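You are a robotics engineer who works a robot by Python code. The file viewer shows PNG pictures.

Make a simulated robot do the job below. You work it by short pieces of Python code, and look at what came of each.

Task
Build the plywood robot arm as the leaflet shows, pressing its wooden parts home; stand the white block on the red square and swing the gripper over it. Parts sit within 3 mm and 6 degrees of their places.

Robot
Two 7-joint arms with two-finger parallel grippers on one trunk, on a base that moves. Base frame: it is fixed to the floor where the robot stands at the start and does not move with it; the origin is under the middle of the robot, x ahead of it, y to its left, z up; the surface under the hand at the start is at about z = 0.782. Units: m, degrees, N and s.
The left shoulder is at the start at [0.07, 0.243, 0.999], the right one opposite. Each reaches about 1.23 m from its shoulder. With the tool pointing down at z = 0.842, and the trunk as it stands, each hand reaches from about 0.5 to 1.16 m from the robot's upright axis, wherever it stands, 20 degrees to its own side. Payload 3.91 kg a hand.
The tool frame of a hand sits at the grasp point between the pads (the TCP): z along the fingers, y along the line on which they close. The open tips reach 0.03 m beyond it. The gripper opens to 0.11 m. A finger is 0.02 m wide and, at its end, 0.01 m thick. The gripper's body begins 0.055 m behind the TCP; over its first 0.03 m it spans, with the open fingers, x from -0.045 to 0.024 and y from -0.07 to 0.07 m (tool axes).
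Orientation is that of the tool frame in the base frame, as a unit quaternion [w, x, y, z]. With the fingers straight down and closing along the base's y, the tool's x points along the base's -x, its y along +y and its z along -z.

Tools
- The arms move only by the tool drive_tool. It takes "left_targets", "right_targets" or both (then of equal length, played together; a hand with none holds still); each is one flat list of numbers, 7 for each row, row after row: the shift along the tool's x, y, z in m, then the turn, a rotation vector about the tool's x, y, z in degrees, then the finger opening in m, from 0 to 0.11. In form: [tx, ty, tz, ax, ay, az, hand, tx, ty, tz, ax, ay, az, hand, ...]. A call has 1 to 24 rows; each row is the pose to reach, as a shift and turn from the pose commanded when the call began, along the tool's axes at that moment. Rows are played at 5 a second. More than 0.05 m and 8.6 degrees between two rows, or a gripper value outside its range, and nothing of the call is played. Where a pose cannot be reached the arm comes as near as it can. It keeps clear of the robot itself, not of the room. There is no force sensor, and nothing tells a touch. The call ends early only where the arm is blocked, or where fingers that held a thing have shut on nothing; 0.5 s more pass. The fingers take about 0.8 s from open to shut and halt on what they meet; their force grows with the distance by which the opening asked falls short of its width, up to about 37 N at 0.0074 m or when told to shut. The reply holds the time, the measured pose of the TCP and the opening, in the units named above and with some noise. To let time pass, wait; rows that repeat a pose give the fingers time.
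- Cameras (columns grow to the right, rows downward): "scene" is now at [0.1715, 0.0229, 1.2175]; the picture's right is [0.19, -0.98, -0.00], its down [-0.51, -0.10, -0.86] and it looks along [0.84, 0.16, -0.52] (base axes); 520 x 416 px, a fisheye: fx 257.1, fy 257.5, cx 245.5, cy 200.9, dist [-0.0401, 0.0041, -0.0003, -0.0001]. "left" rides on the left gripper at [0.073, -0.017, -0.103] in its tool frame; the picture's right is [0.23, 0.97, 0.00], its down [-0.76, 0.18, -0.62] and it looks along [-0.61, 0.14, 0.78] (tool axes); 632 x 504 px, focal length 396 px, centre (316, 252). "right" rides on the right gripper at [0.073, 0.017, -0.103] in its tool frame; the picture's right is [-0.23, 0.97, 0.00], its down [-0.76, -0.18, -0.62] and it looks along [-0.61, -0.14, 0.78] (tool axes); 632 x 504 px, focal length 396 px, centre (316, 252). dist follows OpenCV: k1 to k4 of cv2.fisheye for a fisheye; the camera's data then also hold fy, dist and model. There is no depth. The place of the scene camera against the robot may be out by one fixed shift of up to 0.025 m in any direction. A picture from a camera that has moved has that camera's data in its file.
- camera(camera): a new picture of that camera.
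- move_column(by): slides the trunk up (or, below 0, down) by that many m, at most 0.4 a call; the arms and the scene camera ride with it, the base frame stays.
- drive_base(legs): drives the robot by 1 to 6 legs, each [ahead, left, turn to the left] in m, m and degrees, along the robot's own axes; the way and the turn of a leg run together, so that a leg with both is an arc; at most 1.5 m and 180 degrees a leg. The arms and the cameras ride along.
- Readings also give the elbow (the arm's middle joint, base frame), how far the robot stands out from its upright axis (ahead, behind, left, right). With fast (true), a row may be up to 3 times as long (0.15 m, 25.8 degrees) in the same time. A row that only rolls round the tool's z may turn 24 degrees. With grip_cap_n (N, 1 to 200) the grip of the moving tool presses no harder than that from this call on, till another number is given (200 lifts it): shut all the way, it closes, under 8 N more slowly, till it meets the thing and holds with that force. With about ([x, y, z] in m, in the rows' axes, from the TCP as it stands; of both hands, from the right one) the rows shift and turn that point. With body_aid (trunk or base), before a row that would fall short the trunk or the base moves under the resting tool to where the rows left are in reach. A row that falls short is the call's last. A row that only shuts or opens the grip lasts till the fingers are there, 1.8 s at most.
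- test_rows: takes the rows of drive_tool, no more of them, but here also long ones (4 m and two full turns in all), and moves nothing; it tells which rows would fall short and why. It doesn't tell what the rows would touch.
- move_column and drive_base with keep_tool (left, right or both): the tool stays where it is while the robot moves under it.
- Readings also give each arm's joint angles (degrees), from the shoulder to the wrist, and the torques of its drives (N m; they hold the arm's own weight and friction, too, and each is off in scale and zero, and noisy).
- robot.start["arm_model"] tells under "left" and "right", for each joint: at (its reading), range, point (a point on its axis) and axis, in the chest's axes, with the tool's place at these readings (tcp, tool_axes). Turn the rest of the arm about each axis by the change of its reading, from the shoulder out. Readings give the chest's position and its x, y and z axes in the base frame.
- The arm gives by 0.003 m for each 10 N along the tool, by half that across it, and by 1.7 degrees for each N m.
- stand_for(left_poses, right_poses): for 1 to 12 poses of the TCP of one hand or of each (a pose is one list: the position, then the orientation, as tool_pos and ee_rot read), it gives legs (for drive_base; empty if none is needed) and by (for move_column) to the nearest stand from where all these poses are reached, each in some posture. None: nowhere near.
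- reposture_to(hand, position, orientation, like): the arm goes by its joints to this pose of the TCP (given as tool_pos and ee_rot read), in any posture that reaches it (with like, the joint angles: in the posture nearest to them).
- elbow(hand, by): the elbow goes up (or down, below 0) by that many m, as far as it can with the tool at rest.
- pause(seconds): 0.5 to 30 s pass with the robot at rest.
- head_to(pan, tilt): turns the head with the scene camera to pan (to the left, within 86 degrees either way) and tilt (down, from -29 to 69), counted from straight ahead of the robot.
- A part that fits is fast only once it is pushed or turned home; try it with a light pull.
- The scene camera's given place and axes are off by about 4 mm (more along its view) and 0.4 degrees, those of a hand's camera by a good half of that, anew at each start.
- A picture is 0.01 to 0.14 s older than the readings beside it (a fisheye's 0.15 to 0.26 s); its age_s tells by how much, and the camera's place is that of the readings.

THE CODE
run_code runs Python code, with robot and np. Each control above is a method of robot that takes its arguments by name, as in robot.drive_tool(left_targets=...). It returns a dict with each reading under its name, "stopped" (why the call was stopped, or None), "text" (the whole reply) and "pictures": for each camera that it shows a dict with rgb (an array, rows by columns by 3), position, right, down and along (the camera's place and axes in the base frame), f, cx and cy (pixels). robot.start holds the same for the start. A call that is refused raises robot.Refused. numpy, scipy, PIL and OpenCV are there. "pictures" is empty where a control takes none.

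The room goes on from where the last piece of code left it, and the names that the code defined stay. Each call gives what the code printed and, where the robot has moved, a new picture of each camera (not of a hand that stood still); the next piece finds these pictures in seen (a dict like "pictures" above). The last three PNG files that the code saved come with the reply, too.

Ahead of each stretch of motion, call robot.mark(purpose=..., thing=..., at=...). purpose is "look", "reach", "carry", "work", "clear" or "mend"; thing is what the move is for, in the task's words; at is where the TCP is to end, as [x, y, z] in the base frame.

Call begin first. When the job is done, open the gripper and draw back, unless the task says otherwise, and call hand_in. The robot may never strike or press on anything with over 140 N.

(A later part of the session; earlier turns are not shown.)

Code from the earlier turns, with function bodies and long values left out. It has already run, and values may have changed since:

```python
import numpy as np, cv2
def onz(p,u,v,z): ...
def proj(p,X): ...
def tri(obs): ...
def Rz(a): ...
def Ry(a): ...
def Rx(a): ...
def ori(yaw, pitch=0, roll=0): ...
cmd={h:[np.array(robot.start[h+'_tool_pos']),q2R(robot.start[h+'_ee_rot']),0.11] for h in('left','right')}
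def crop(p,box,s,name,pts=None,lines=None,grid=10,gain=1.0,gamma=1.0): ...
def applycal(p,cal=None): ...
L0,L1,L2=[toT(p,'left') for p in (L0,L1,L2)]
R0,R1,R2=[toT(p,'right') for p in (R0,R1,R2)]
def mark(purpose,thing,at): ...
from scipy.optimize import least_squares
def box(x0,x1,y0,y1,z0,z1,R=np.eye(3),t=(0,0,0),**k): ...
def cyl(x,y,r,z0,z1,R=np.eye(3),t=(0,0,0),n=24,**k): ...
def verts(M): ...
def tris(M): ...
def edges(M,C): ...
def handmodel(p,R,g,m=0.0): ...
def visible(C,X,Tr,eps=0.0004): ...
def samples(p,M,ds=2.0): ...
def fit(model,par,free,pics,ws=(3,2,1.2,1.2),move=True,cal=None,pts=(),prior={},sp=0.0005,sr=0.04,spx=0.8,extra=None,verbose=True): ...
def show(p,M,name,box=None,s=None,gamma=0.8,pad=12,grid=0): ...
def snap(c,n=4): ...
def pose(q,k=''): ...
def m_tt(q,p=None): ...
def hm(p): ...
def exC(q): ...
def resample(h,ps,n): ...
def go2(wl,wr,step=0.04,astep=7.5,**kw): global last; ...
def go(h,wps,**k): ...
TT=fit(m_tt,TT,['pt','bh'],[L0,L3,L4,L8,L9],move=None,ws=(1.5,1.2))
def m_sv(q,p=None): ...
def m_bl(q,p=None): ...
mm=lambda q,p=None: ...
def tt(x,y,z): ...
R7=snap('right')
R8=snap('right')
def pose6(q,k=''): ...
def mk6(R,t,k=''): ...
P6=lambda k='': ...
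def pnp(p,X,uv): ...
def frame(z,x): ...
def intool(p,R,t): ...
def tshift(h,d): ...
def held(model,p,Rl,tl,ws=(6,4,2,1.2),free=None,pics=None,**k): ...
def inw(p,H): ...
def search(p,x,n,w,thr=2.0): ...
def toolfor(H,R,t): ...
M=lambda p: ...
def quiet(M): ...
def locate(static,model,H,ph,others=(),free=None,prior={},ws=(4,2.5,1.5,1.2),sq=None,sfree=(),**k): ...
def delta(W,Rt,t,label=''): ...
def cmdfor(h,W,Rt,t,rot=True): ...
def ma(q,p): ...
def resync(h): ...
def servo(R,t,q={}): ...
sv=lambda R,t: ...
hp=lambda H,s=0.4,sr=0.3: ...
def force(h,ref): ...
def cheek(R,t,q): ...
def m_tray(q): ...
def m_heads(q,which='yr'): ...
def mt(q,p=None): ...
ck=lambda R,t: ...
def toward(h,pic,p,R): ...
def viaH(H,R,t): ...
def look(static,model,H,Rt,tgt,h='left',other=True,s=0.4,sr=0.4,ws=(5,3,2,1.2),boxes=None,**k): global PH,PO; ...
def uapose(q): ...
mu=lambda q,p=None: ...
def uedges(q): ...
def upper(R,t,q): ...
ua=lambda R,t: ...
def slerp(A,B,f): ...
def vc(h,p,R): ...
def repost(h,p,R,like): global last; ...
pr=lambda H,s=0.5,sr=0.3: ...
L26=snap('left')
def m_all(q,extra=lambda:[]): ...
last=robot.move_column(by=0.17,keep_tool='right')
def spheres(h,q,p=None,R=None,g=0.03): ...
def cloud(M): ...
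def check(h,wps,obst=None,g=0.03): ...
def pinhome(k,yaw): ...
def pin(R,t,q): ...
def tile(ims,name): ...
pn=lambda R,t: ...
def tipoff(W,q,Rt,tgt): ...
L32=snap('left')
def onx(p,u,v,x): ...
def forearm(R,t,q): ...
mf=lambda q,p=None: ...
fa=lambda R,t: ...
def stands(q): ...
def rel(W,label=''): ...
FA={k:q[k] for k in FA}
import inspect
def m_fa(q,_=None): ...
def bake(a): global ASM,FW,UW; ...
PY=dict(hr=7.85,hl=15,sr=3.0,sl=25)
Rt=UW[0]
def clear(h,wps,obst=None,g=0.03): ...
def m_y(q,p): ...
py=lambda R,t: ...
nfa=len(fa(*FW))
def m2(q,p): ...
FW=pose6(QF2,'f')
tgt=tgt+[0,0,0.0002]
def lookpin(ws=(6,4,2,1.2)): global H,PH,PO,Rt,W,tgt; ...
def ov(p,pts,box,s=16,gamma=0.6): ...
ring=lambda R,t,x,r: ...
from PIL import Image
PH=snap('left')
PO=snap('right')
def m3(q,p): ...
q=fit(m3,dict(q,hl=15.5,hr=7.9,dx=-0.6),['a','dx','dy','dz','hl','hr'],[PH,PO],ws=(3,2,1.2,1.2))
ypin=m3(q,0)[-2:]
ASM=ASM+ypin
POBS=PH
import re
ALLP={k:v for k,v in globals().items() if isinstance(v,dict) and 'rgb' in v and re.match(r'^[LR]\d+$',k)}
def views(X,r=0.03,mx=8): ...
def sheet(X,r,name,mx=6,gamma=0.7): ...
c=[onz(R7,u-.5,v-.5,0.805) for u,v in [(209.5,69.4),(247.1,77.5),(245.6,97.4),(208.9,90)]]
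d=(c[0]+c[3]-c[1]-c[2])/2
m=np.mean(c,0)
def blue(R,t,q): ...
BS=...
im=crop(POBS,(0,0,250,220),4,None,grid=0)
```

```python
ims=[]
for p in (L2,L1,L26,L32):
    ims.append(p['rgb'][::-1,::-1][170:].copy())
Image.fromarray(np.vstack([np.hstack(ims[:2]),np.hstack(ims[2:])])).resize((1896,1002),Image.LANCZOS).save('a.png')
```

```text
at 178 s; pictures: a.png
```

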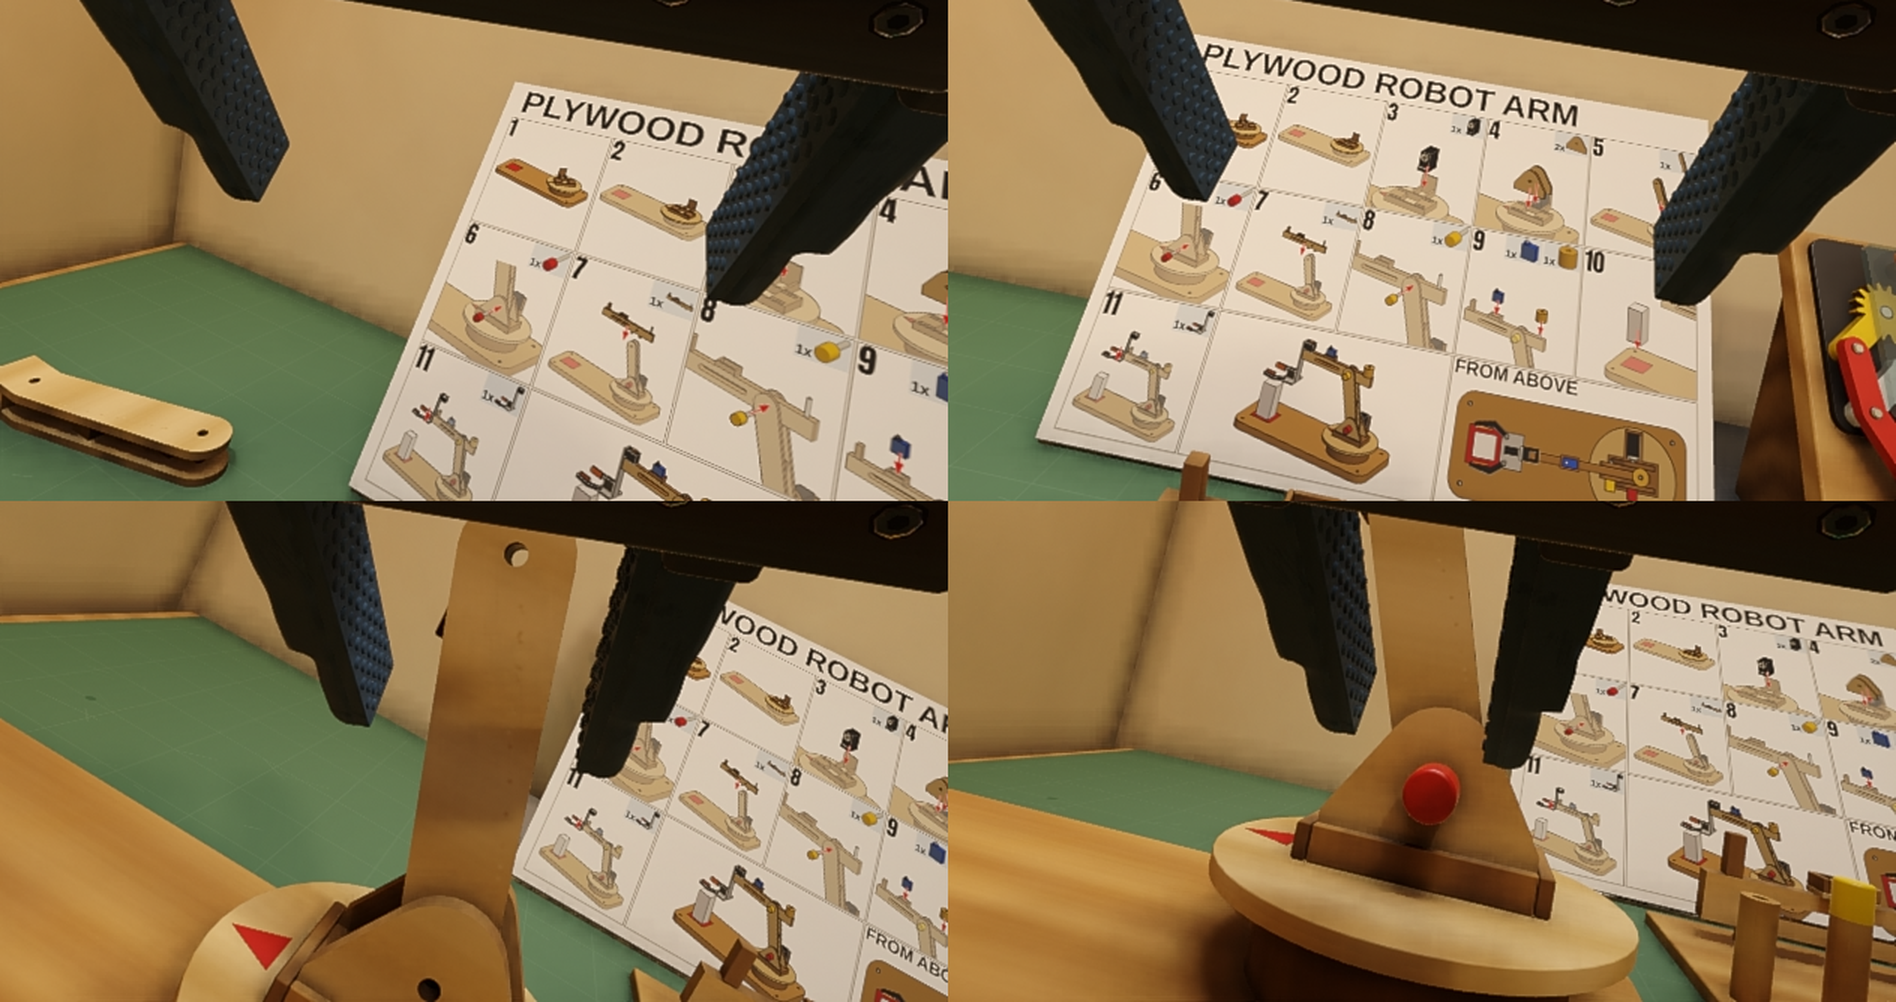

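```python
print([j['range'] for j in robot.start['arm_model']['right']['joints']] if 'joints' in robot.start['arm_model']['right'] else robot.start['arm_model']['right'].keys())
Rb,tb=pose(BS,'')
Rs,ts=FW[0],FW[1]+FW[0]@np.array([0,FA['by'],FA['bz0']])*1e-3
for pitch in (0,-12):
    Gb=ori(-90,pitch); gb=np.array([0,0,0.0105+0.01*np.sin(np.radians(abs(pitch)))])-0.03*Gb[:,2]
    pg,Rg=tb+Rb@gb,Rb@Gb; ps,Rps=ts+Rs@gb,Rs@Gb
    c,R0=cmd['right'][:2]
    wp=[(np.array([0.655,0.03,0.97]),slerp(R0,Rg,0.45),0.06),(pg+[0,0.02,0.09],slerp(R0,Rg,0.9),0.04),(pg,Rg,0.035),(pg+[0,0.03,0.12],Rg,0.0),(np.array([0.73,0.2,1.11]),slerp(Rg,Rps,0.7),0.0),(ps+[0,0,0.06],Rps,0.0),(ps,Rps,0.0)]
    print(pitch,pg,ps); check('right',wp)
```

```text
dict_keys(['at', 'range', 'point', 'axis', 'slides', 'tcp', 'tool_axes'])
0 [ 0.6592 -0.1114  0.8228] [0.7342 0.409  1.0416]
q [  71.   21.  -95.  122. -140.   81.  -74.] e 0.000 elbow [ 0.74 -0.5   1.15] other 0.115 finger finger | model 0.135 finger
q [  59.   30.  -84.  121. -123.   94.  -38.] e 0.000 elbow [ 0.69 -0.59  1.08] other 0.21 body finger | model 0.227 finger
q [  53.   32.  -85.  116. -125.   90.  -32.] e 0.000 elbow [ 0.66 -0.61  1.03] other 0.28 cam finger | model 0.282 cam
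q [  59.   29.  -79.  120. -116.   99.  -27.] e 0.000 elbow [ 0.69 -0.58  1.07] other 0.255 cam finger | model 0.283 cam
q [  72.   -2.  -71.   87. -110.  107.   -6.] e 0.000 elbow [ 0.73 -0.28  1.16] other 0.103 finger finger | model 0.101 finger
q [  80.  -23.  -76.   51. -109.   97.   -3.] e 0.078 elbow [ 0.66 -0.1   1.31] other 0.059 finger finger | model 0.053 finger
q [  77.  -23.  -80.   48. -109.   93.   -4.] e 0.095 elbow [ 0.66 -0.1   1.28] other 0.034 finger finger | model 0.008 finger
right hand would fall short: row 16, 17 (row 16: joint 2 at its end (1 is at the shoulder); short by 0.018 m and 1.0 degrees; no clear posture reaches the last pose from here; it does with the base 0.1 m ahead and 0.0 to the left; it does with the tool turned by [15.0, 3.0, 0.0] degrees about the base axes; with body_aid the robot looks for a place from which the rows are in reach)
-12 [ 0.6628 -0.1165  0.8242] [0.7341 0.4028 1.043 ]
q [  72.   23.  -95.  122. -135.   75.  -75.] e 0.000 elbow [ 0.74 -0.52  1.16] other 0.115 finger finger | model 0.135 finger
q [  61.   34.  -85.  121. -116.   82.  -41.] e 0.000 elbow [ 0.68 -0.63  1.1 ] other 0.216 body finger | model 0.228 finger
q [  54.   36.  -85.  115. -116.   77.  -36.] e 0.000 elbow [ 0.65 -0.65  1.05] other 0.301 cam finger | model 0.307 cam
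q [  61.   33.  -81.  120. -108.   85.  -31.] e 0.000 elbow [ 0.69 -0.62  1.1 ] other 0.283 cam finger | model 0.305 cam
q [  74.    3.  -74.   91. -105.   93.   -5.] e 0.000 elbow [ 0.74 -0.33  1.18] other 0.1 finger finger | model 0.098 finger
q [  77.  -20.  -75.   59. -110.   87.   -3.] e 0.000 elbow [ 0.67 -0.13  1.22] other 0.06 finger finger | model 0.054 finger
q [  74.  -20.  -78.   57. -112.   84.   -4.] e 0.000 elbow [ 0.66 -0.13  1.19] other 0.034 finger finger | model 0.009 finger
every row is in reach
at 178 s; pictures: scene
```

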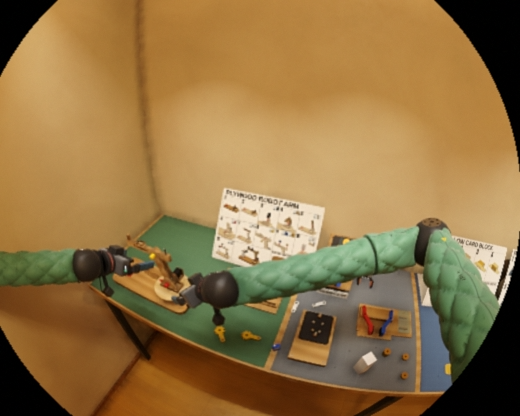

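```python
print(robot.start['arm_model']['right']['range'])
pitch=-22
Gb=ori(-90,pitch); gb=np.array([0,0.001,0.0095+0.01*np.sin(np.radians(abs(pitch)))])-0.03*Gb[:,2]
pg,Rg=tb+Rb@gb,Rb@Gb
c,R0=cmd['right'][:2]
wp=[(np.array([0.66,0.03,0.96]),slerp(R0,Rg,0.45),0.06),(pg+[0,0.02,0.085],slerp(R0,Rg,0.9),0.04),(pg+[0,0,0.032],Rg,0.035,0.025)]
assert clear('right',wp)>0.05
mark('reach','blue servo',pg)
go('right',wp)
R25=snap('right')
BS2=fit(lambda q,p:blue(*pose(q,''),q),dict(BS,w=6,l=11.4,h=22,cy=5.8),['x','y','a'],[R25],ws=(12,8,5,3,2),move=False)
show(R25,blue(*pose(BS2,''),BS2),'a.png',pad=40)
```

```text
[[-66.0, 170.0], [-23.0, 147.0], [-147.0, 147.0], [2.0, 144.0], [-164.0, 164.0], [-115.0, 115.0], [-172.0, 172.0]]
right t 182.8 pos [ 0.6675 -0.1196  0.8536] err mm [ 2.4  0.2 -1.8] rot err [-0.05  0.2   0.1 ] grip 0.0351 
   q [56.6, 39.3, -85.1, 117.2, -106.7, 69.4, -39.4] tq [39.17, 5.59, 14.34, 9.56, 0.19, -0.26, 0.34] elbow [ 0.66 -0.68  1.08]
x=659.28(0.06) y=-111.16(0.07) a=30.98(0.49)
 edges [(159, 0.75)] shift []
at 183 s; pictures: scene, right, a.png
```

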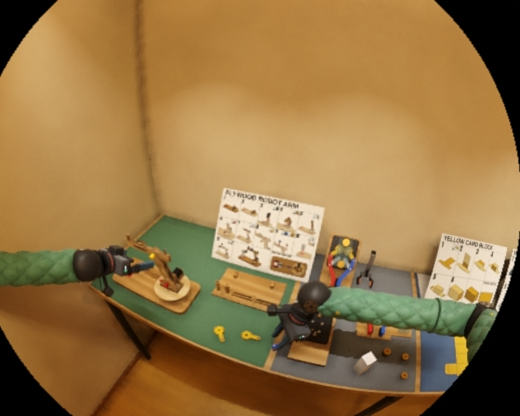

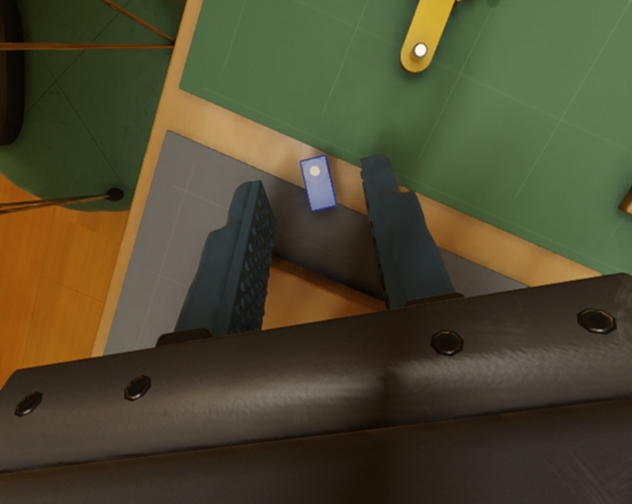

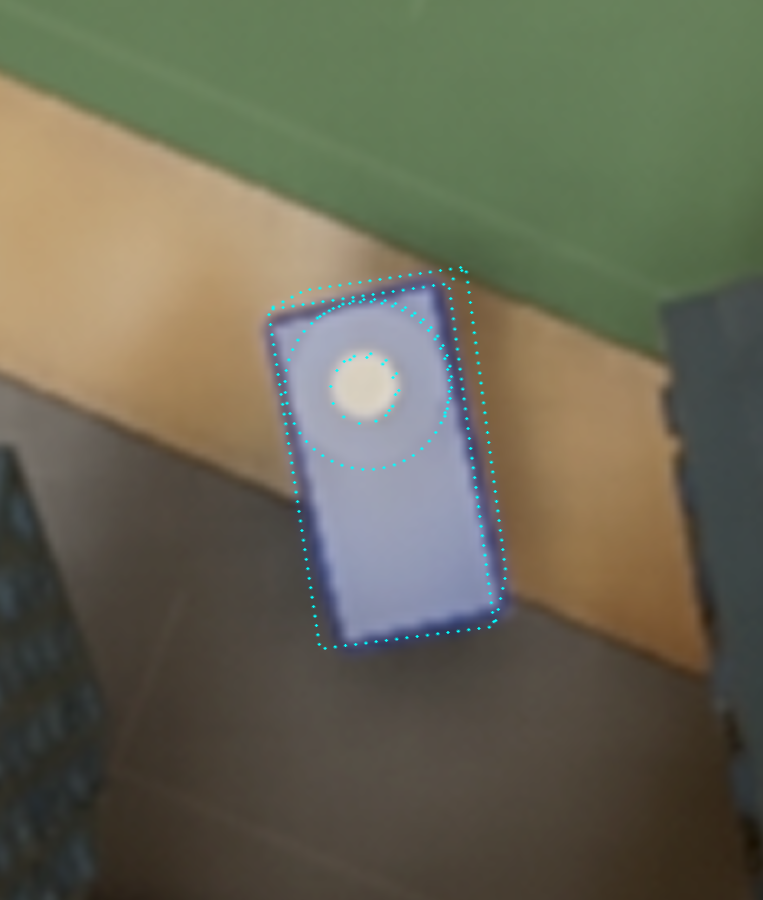

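```python
I,J,t,x,n=samples(R25,blue(*pose(BS2,''),BS2),1.5); bx=[int(x[:,0].min()-40),int(x[:,1].min()-40),int(x[:,0].max()+40),int(x[:,1].max()+40)]; s=900/max(bx[2]-bx[0],bx[3]-bx[1])
c=[onz(R25,bx[0]+(u+.5)/s-.5,bx[1]+(v+.5)/s-.5,0.804) for u,v in [(263,320),(441,277),(510,611),(335,651)]]
d=(c[0]+c[1]-c[3]-c[2])/2; m=np.mean(c,0); print(m,np.linalg.norm(d),np.linalg.norm(c[0]+c[3]-c[1]-c[2])/2,np.degrees(np.arctan2(d[1],d[0])))
BS2=dict(BS,x=m[0]*1e3,y=m[1]*1e3,a=np.degrees(np.arctan2(d[1],d[0]))-90,w=6,l=11.2,h=22,cy=5.5,ch=2,kh=4,z=782)
sh=[(R25,315.3,171.2),(R7,178+193/5.179-.5,35+257/5.179-.5),(R8,435-42+(1380-1160)/6.905-.5,292-42+338/6.905-.5),(R1,560-43+(1030-580)/6.744-.5,61-43+256/6.744-.5)]
print(tri(sh))
for p in (R7,R8,R1): p['loose']=6
def m_b(q,p):
    M=blue(*pose(q,''),q)
    return M
for p,u,v in sh[1:]:
    R,t=pose(BS2,''); X=t+R@[0,0.0055,0.028]; dd=X-onz(p,u,v,X[2]); p['tp']=p['tp']+dd; applycal(p); print(dd)
BS2=fit(m_b,BS2,['x','y','a','w','l','h','cy','cr','ch','kr','kh'],[R25,R7,R1,R8],ws=(2,1.5,1.2,1.2),prior=dict(ch=(2.5,1),cr=(5.5,0.5)),move=[R7,R1,R8])
tile([show(p,m_b(BS2,p),None) for p in (R25,R7,R1,R8)],'a.png')
```

```text
[ 0.6595 -0.1109  0.804 ] 0.022507418819940558 0.012167917732002183 124.89217971483149
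(array([ 0.6562, -0.1057,  0.8102]), [array([-0.9, -0.8]), array([-0.4, -0.6]), array([0.3, 0. ]), array([-0.4,  0.6])])
[ 0.0003 -0.0003  0.    ]
[ 0.0004 -0.0008  0.    ]
[ 0.0003 -0.0011  0.    ]
x=659.47(0.06) y=-111.36(0.09) a=34.77(0.36) w=5.47(0.05) l=11.01(0.07) h=19.60(0.43) cy=6.11(0.10) cr=5.11(0.07) ch=3.17(0.28) kr=2.20(0.08) kh=3.72(0.39)
 edges [(146, 0.21), (125, 0.23), (105, 0.3), (75, 0.43)] shift [[0.3, -0.4, -1.6], [-0.0, 0.1, -0.7], [-0.1, -1.1, -1.4]]
at 183 s; pictures: a.png
```

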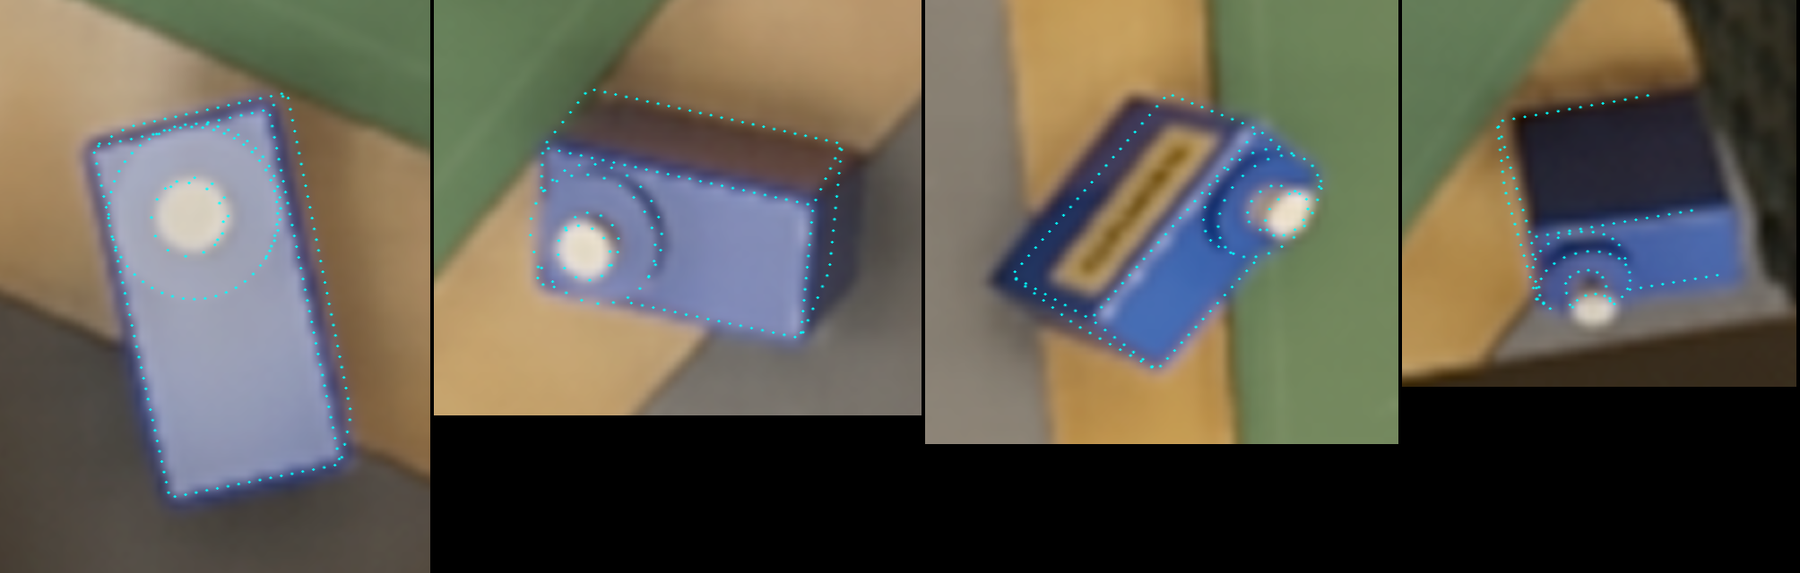

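```python
obs=[(R7,178+u/5.179-.5,35+v/5.179-.5,k) for u,v,k in [(163,178,1),(358,220,1),(350,323,1),(160,285,1),(202,148,0),(397,188,0),(387,280,0)]]
obs+=[(R1,517+(u-580)/6.744-.5,18+v/6.744-.5,k) for u,v,k in [(995,163,1),(1058,215,1),(912,402,1),(848,352,1),(885,145,0),(750,320,0)]]
obs+=[(R8,393+(u-1160)/6.905-.5,250+v/6.905-.5,k) for u,v,k in [(1302,151,0),(1478,127,0),(1320,262,1),(1510,236,1),(1523,310,1),(1328,337,1)]]
obs+=[(R25,bx[0]+(u+.5)/s-.5,bx[1]+(v+.5)/s-.5,1) for u,v in [(263,320),(441,277),(510,611),(335,651)]]
def cor(x,sg): return x[:3]*1e-3+Rz(x[3])@Rx(x[4])@Ry(x[5])@(np.array(sg)*x[6:9])*1e-3
x0=np.r_[659.5,-111,782.5,35,0,0,6,11.3,22,np.zeros(6)]
SG=[min([(a,b,k) for a in(1,-1) for b in(1,-1)],key=lambda sg:np.linalg.norm(proj(p,cor(x0,sg))[0]-[u,v])) for p,u,v,k in obs]
def res(x):
    o=[]
    for (p,u,v,k),sg in zip(obs,SG):
        i=[j for j,pp in enumerate((R7,R1,R8)) if pp is p]; off=x[9+2*i[0]:][:2] if i else 0
        o+=list((proj(p,cor(x,sg))[0]+off-[u,v])/0.4)
    return np.r_[o,x[9:]/1.5,(x[2]-782.7)/0.7]
r=least_squares(res,x0); print(r.x.round(2),np.sqrt(np.diag(np.linalg.inv(r.jac.T@r.jac))).round(2),np.abs(r.fun).mean()*0.4); xb=r.x
BQ=dict(w=xb[6],l=xb[7],h=xb[8],cy=5.5,cr=5.3,ch=2.5,kr=2.3,kh=3.3); WB=(Rz(xb[3])@Rx(xb[4])@Ry(xb[5]),xb[:3]*1e-3)
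tile([show(p,blue(*WB,BQ),None) for p in (R25,R7,R1,R8)],'a.png')
```

```text
[ 659.6  -113.04  782.58   36.4    -4.74    3.04    5.87   11.2    20.3
    0.92   -0.62   -1.33   -1.01    0.26   -0.96] [0.18 0.17 0.6  0.25 0.34 0.46 0.06 0.06 0.3  0.33 0.28 0.51 0.25 0.22
 0.49] 0.34618682074232604
at 183 s; pictures: a.png
```

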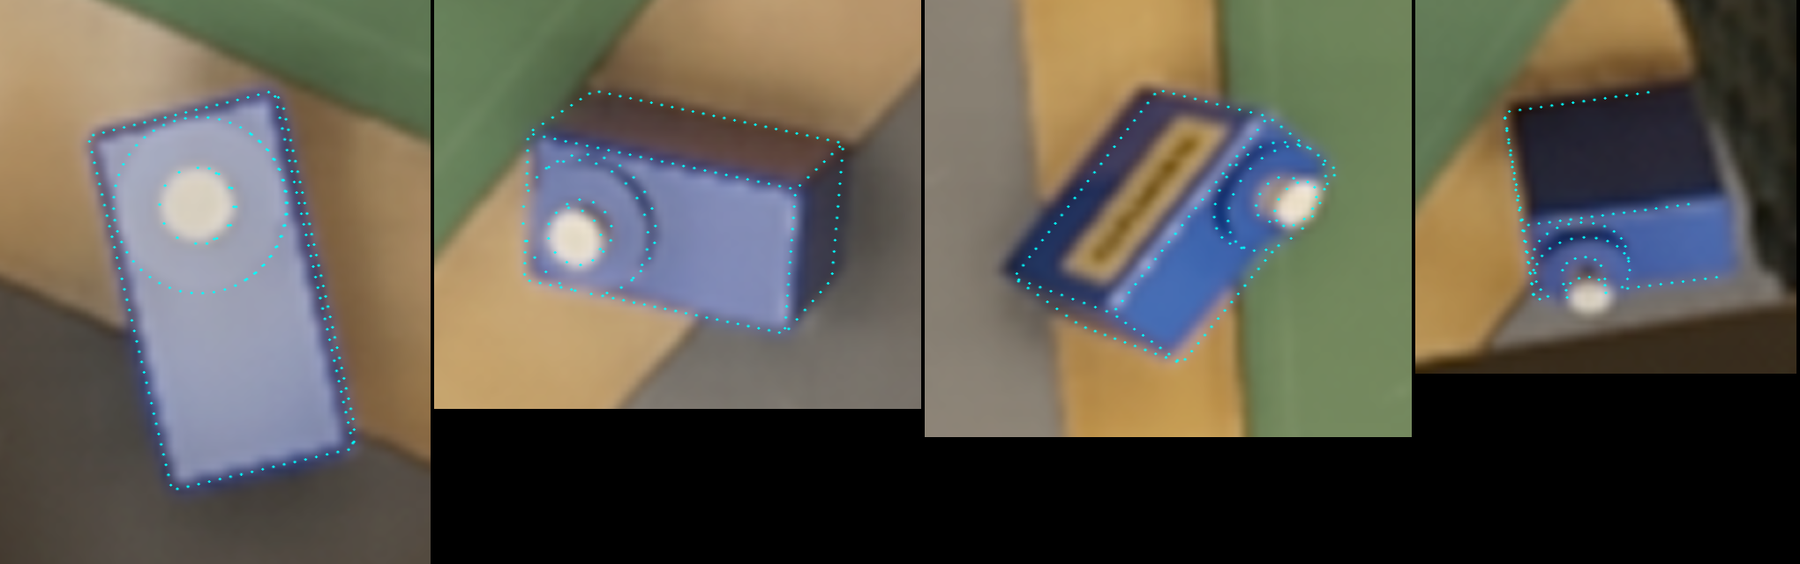

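```python
Rb,tb=WB
gb=np.array([0,0.0015,0.0092+0.01*np.sin(np.radians(22))])-0.03*Gb[:,2]
pg,Rg=tb+Rb@gb,Rb@Gb
p,R=toward('right',R25,pg,Rg)
go('right',[(p+[0,0,0.016],R,0.03),(p,R,0.026,0.008)])
R26=snap('right'); R26['loose']=4
bl=lambda R,t:blue(R,t,BQ)
print((Rg.T@(R26['tp']-pg)*1e3).round(2))
show(R26,bl(*WB),'a.png',pad=50)
```

```text
right t 184.0 pos [ 0.6648 -0.1164  0.8246] err mm [1.4 0.5 0.3] rot err [-0.15 -0.07  0.07] grip 0.0254 
   q [57.0, 36.5, -87.8, 114.5, -108.8, 73.1, -38.6] tq [39.94, 6.19, 14.48, 9.93, 0.2, -0.12, 0.22] elbow [ 0.66 -0.66  1.07]
[ 0.75 -0.54 -0.98]
at 184 s; pictures: scene, right, a.png
```

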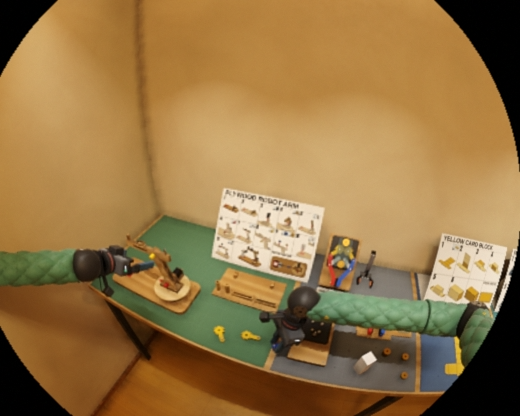

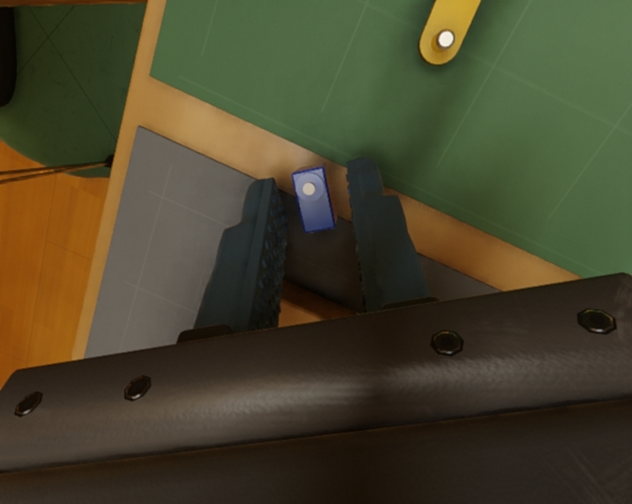

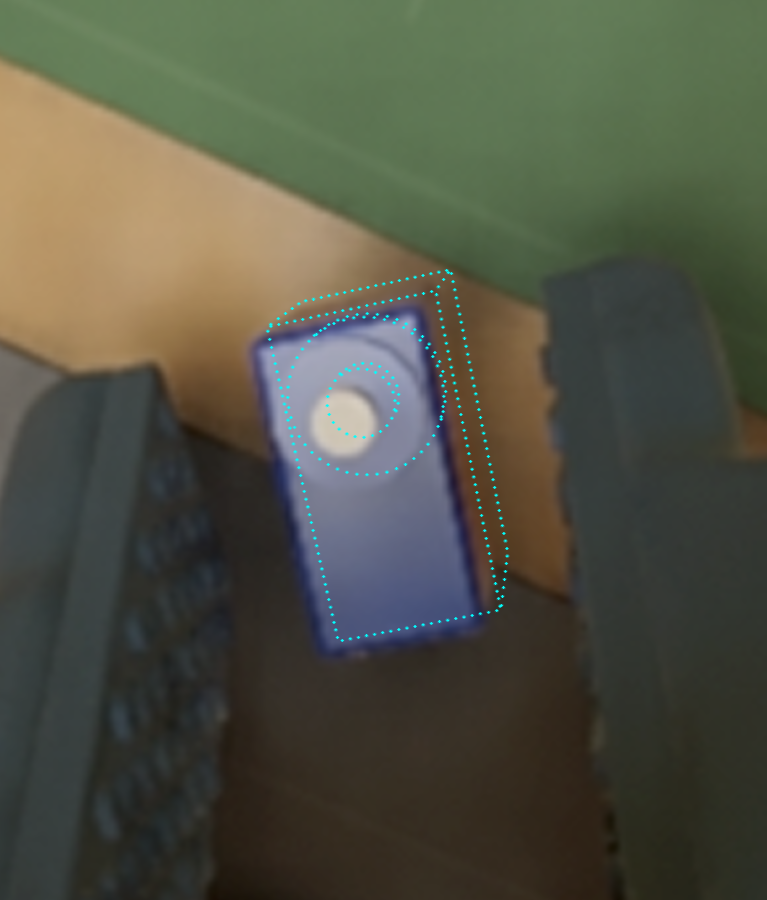

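```python
p=tshift('right',(0,-0.4,0))-Rb[:,1]*0.0016-Rb[:,2]*0.0006
go('right',[(p,None,0.018),(None,None,0.0)])
R27=snap('right')
Rs,ts=FW[0],FW[1]+FW[0]@np.array([0,FA['by']+0.2,FA['bz0']])*1e-3
mark('carry','blue servo',ts+Rs@gb)
H=intool(R27,*WB); print(H[1]*1e3, Gb.T@(-gb)*1e3)
go('right',[(p+[0,0.002,0.02],None,0.0,0.012),(p+[0,0.01,0.06],None,0.0)])
R28=snap('right')
H=(Gb.T,Gb.T@(-gb))
tile([show(p_,bl(*inw(p_,H)),None,pad=50) for p_ in (R27,R28)],'a.png')
```

```text
right t 185.4 pos [ 0.6659 -0.1178  0.8245] err mm [1.8 0.7 0.6] rot err [-0.06  0.21  0.05] grip 0.011 
   q [56.9, 36.7, -87.7, 114.4, -108.5, 73.1, -38.8] tq [38.39, 6.17, 14.12, 8.41, -0.92, -0.22, 0.45] elbow [ 0.66 -0.66  1.07]
[-5.9124  0.4344 42.348 ] [-6.2405 -0.     41.4415]
right t 186.7 pos [ 0.6677 -0.1068  0.8821] err mm [ 3.7  1.7 -1.8] rot err [-0.22  0.03  0.01] grip 0.011 
   q [60.1, 36.4, -85.4, 117.5, -105.3, 76.7, -36.1] tq [40.77, 3.59, 15.78, 9.25, 0.4, -0.2, 0.29] elbow [ 0.67 -0.66  1.09]
at 187 s; pictures: scene, right, a.png
```

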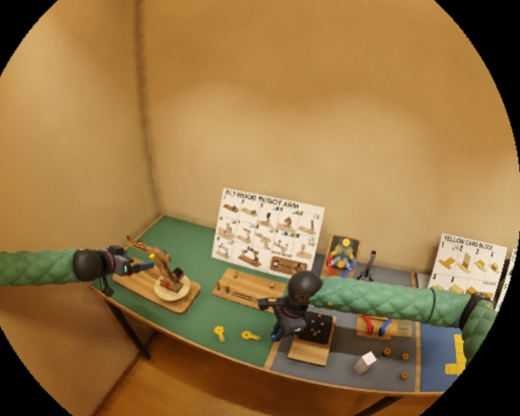

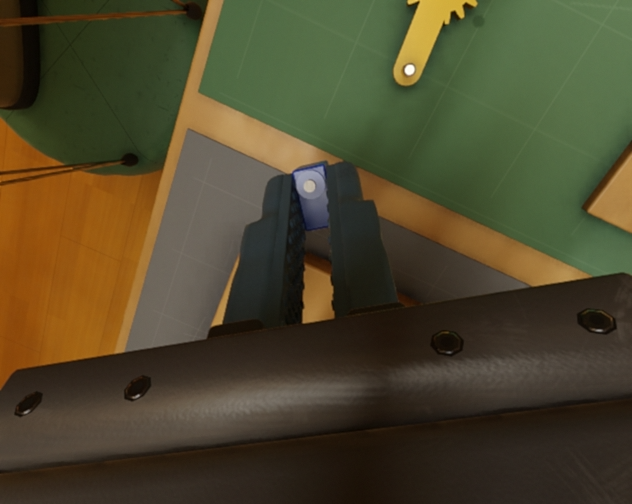

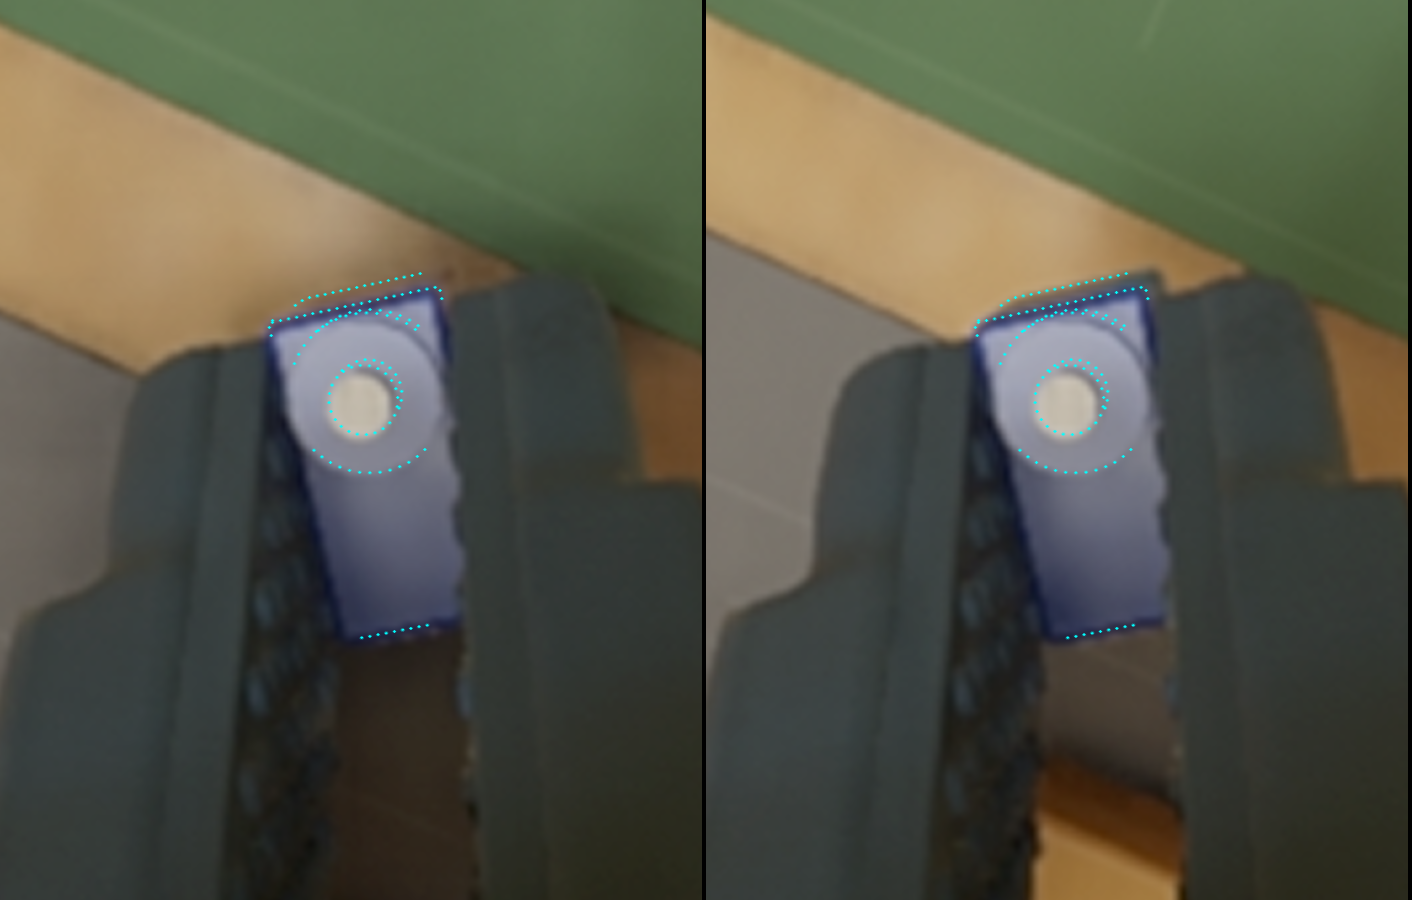

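```python
H=(H[0],H[1]+[-0.0003,-0.0001,0])
ps,Rps=toolfor(H,Rs,ts); c,R0=cmd['right'][:2]
wp=[(np.array([0.69,0.0,1.0]),slerp(R0,Rps,0.3),0.0),(np.array([0.725,0.18,1.085]),slerp(R0,Rps,0.75),0.0),(np.array([0.733,0.31,1.10]),Rps,0.0),(ps+[-0.002,-0.015,0.04],Rps,0.0,0.03),(ps+[-0.002,0,0.016],Rps,0.0,0.015)]
check('right',wp,g=0.012)
go('right',wp)
PH=snap('right'); PO=snap('left')
q=fit(lambda q,p:m_all(q)+quiet(bl(*inw(PH,H))),dict(a=TT['a']),['a'],[PH,PO],ws=(10,6,3,2,1.2))
W=inw(PH,H); delta(W,Rs,ts)
BX=[(220,0,420,330),(340,160,460,290)]
tile([show(p,ASM+bl(*W),None,gamma=0.7,box=b) for p,b in zip((PH,PO),BX)],'a.png')
```

```text
q [  66.   26.  -80.  113. -102.   81.  -20.] e 0.000 elbow [ 0.72 -0.55  1.13] other 0.227 cam finger | model 0.246 cam
q [  72.    8.  -76.   96. -105.   82.   -3.] e 0.000 elbow [ 0.75 -0.38  1.17] other 0.102 finger finger | model 0.101 finger
q [  75.   -5.  -77.   80. -109.   79.    4.] e 0.000 elbow [ 0.72 -0.25  1.19] other 0.059 finger finger | model 0.044 finger
q [  75.  -14.  -78.   68. -110.   77.    0.] e 0.000 elbow [ 0.69 -0.18  1.19] other 0.055 finger finger | model 0.044 finger
q [  74.  -16.  -79.   65. -110.   75.   -1.] e 0.000 elbow [ 0.68 -0.17  1.19] other 0.043 finger finger | model 0.021 finger
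every row is in reach
right t 191.7 pos [0.7315 0.3982 1.0578] err mm [-0.7 -1.6 -0.1] rot err [0.16 0.03 0.48] grip 0.011 
   q [74.9, -14.3, -79.5, 67.8, -109.5, 74.5, 0.7] tq [49.1, -9.49, 16.68, 6.55, -0.11, -0.15, 0.39] elbow [ 0.69 -0.18  1.19]
a=-0.44(0.05)
 edges [(620, 0.34), (1321, 0.26)] shift [[0.5, -0.1, 0.8], [-1.6, -0.1, -0.1]]
 off mm [-2.85 -2.19 17.95] deg [ 0.12 -0.    0.45]
at 192 s; pictures: scene, right, a.png
```

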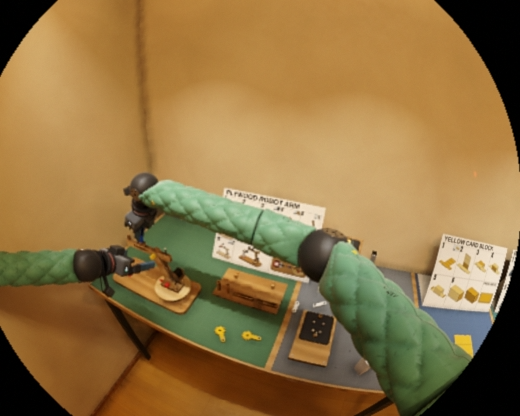

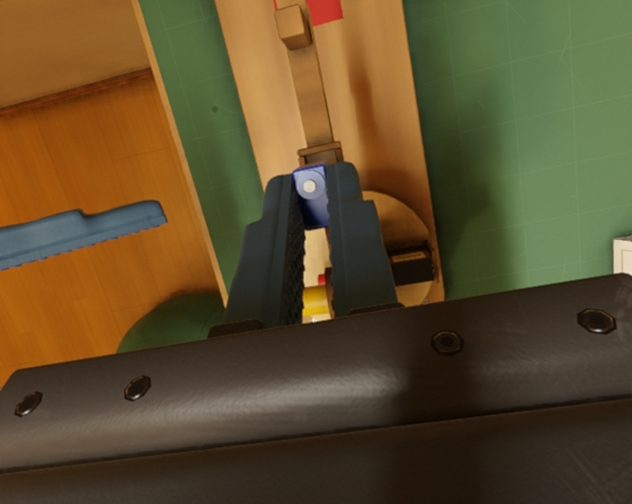

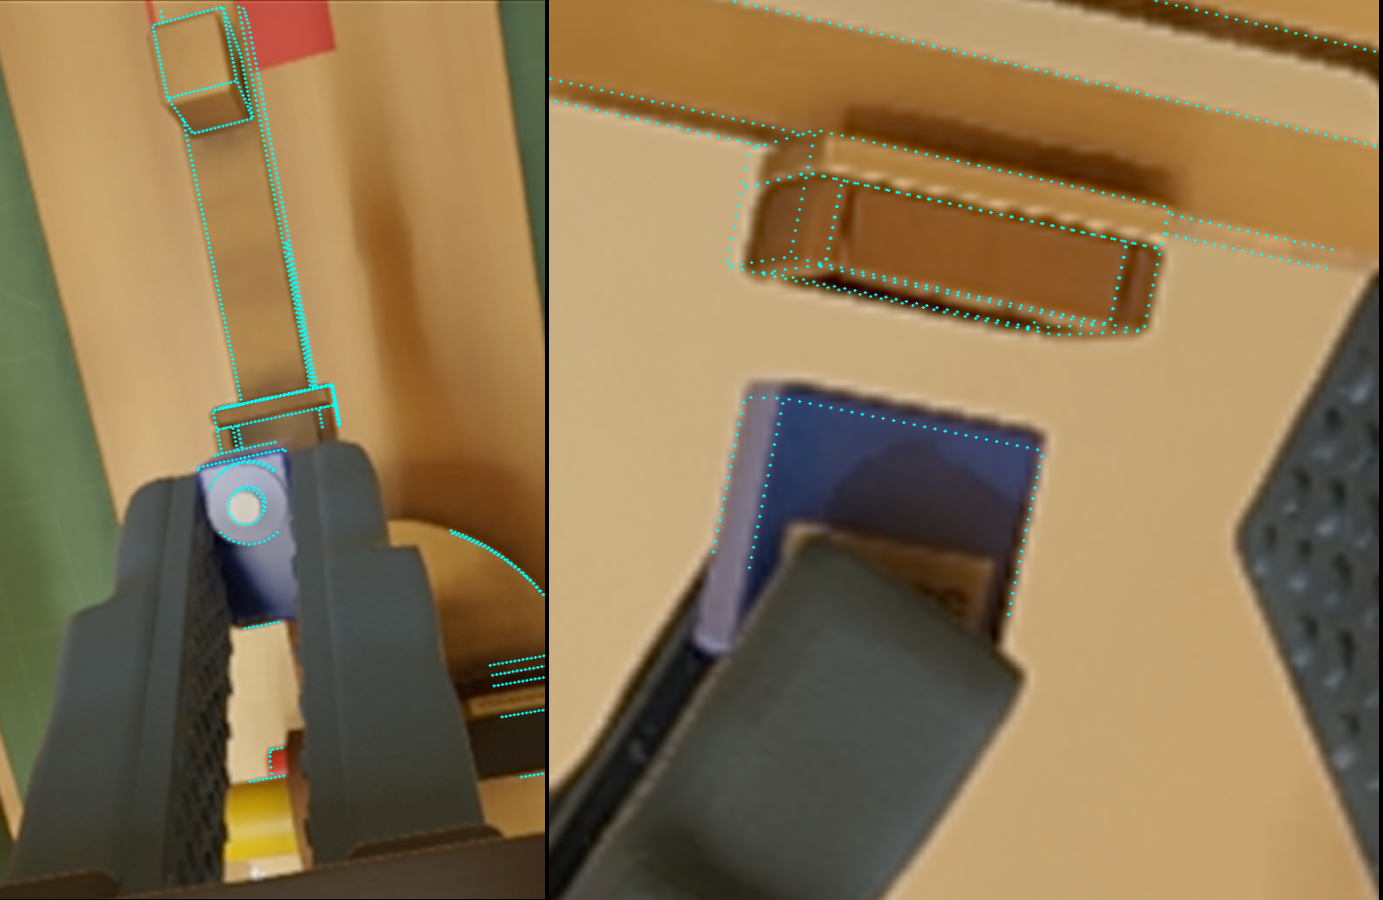

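```python
bake(-0.5)
BASE=ASM[:-nfa-2]; ypin=ASM[-2:]
FA.update(by=65.0,blo=14.7); BQ['h']=21.6; H=(H[0],H[1]-H[0][:,2]*0.0013)
def m4(q,p):
    D=Rz(q['a']-TT['a']); c=tt(0,0,0)
    return [dict(m,V=(m['V']-c)@D.T+c) for m in BASE+forearm(*pose6(q,'f'),q)+ypin]+blue(*inw(PH,pose6(q,'h')),q)
q={**FA,**BQ,**mk6(*FW,'f'),**mk6(*H,'h'),'a':TT['a']}
fr2=['by','blo','bxo','bz1','bz0','py','pw','pl','pz']
q=fit(m4,q,P6('h')+['a','l','frz','fx']+fr2,[PH,PO],ws=(2.5,2,1.2,1.2),prior={**hp(H,0.5,0.7),**{k:(q[k],0.4) for k in fr2+['frz','fx']}})
for k in fr2: FA[k]=q[k]
BQ['l']=q['l']; FW=pose6(q,'f'); ASM=BASE+forearm(*FW,FA)+ypin; bake(q['a']); H=pose6(q,'h'); W=inw(PH,H)
Rs,ts=FW[0],FW[1]+FW[0]@np.array([0,FA['by'],FA['bz0']])*1e-3; delta(W,Rs,ts)
BX=[(270,110,370,240),(360,160,450,270)]
tile([show(p,ASM+bl(*W),None,gamma=0.7,box=b) for p,b in zip((PH,PO),BX)],'a.png'); PTOP=PH
```

```text
hx=-6.90(0.15) hy=-0.28(0.25) hz=42.70(0.24) hrx=-0.07(0.57) hry=0.03(0.29) hrz=-0.59(0.52) a=-0.80(0.12) l=11.25(0.06) frz=0.51(0.14) fx=733.11(0.16) by=65.04(0.08) blo=14.45(0.07) bxo=9.39(0.07) bz1=23.83(0.07) bz0=16.05(0.07) py=124.98(0.13) pw=4.88(0.06) pl=4.88(0.05) pz=36.48(0.30)
 edges [(696, 0.29), (1391, 0.22)] shift [[0.6, -0.3, 0.6], [-1.4, -0.0, -0.1]]
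 off mm [-2.64 -2.58 16.78] deg [ 0.17 -0.28  0.53]
at 192 s; pictures: a.png
```

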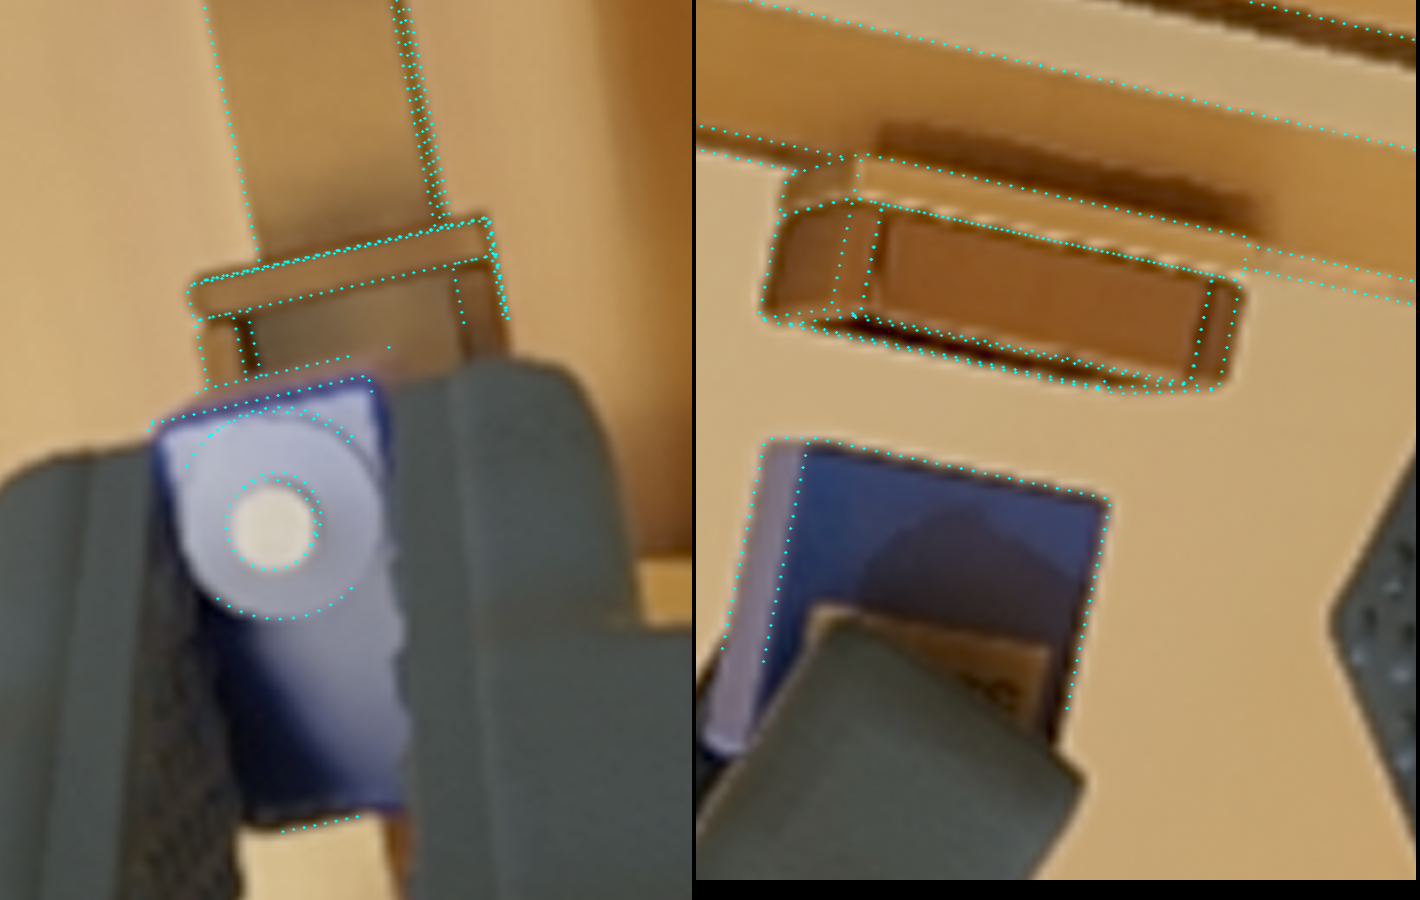

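```python
p,R=cmdfor('right',W,Rs,ts+[0,0,0.0102])
go('right',[(p,R,0.0,0.004)])
tq0=last['right_joint torques']
H,W=look(ASM,bl,H,Rs,ts,h='right',boxes=BX,s=0.2,sr=0.3)
```

```text
right t 192.4 pos [0.7344 0.402  1.0524] err mm [-0.5 -0.4  1. ] rot err [ 0.17 -0.25  0.01] grip 0.011 
   q [74.8, -14.7, -79.7, 66.7, -109.8, 74.3, 1.2] tq [49.09, -8.48, 15.34, 8.48, -0.23, -0.35, 0.29] elbow [ 0.69 -0.18  1.19]
hx=-6.90(0.09) hy=-0.34(0.13) hz=42.89(0.15) hrx=-0.04(0.26) hry=-0.02(0.19) hrz=-0.13(0.26)
 edges [(724, 0.46), (1388, 0.22)] shift [[0.9, -0.9, 0.4], [-1.4, -0.1, -0.0]]
 off mm [ 0.15  0.34 10.95] deg [-0.04 -0.33 -0.37]
at 192 s; pictures: scene, right, a.png
```

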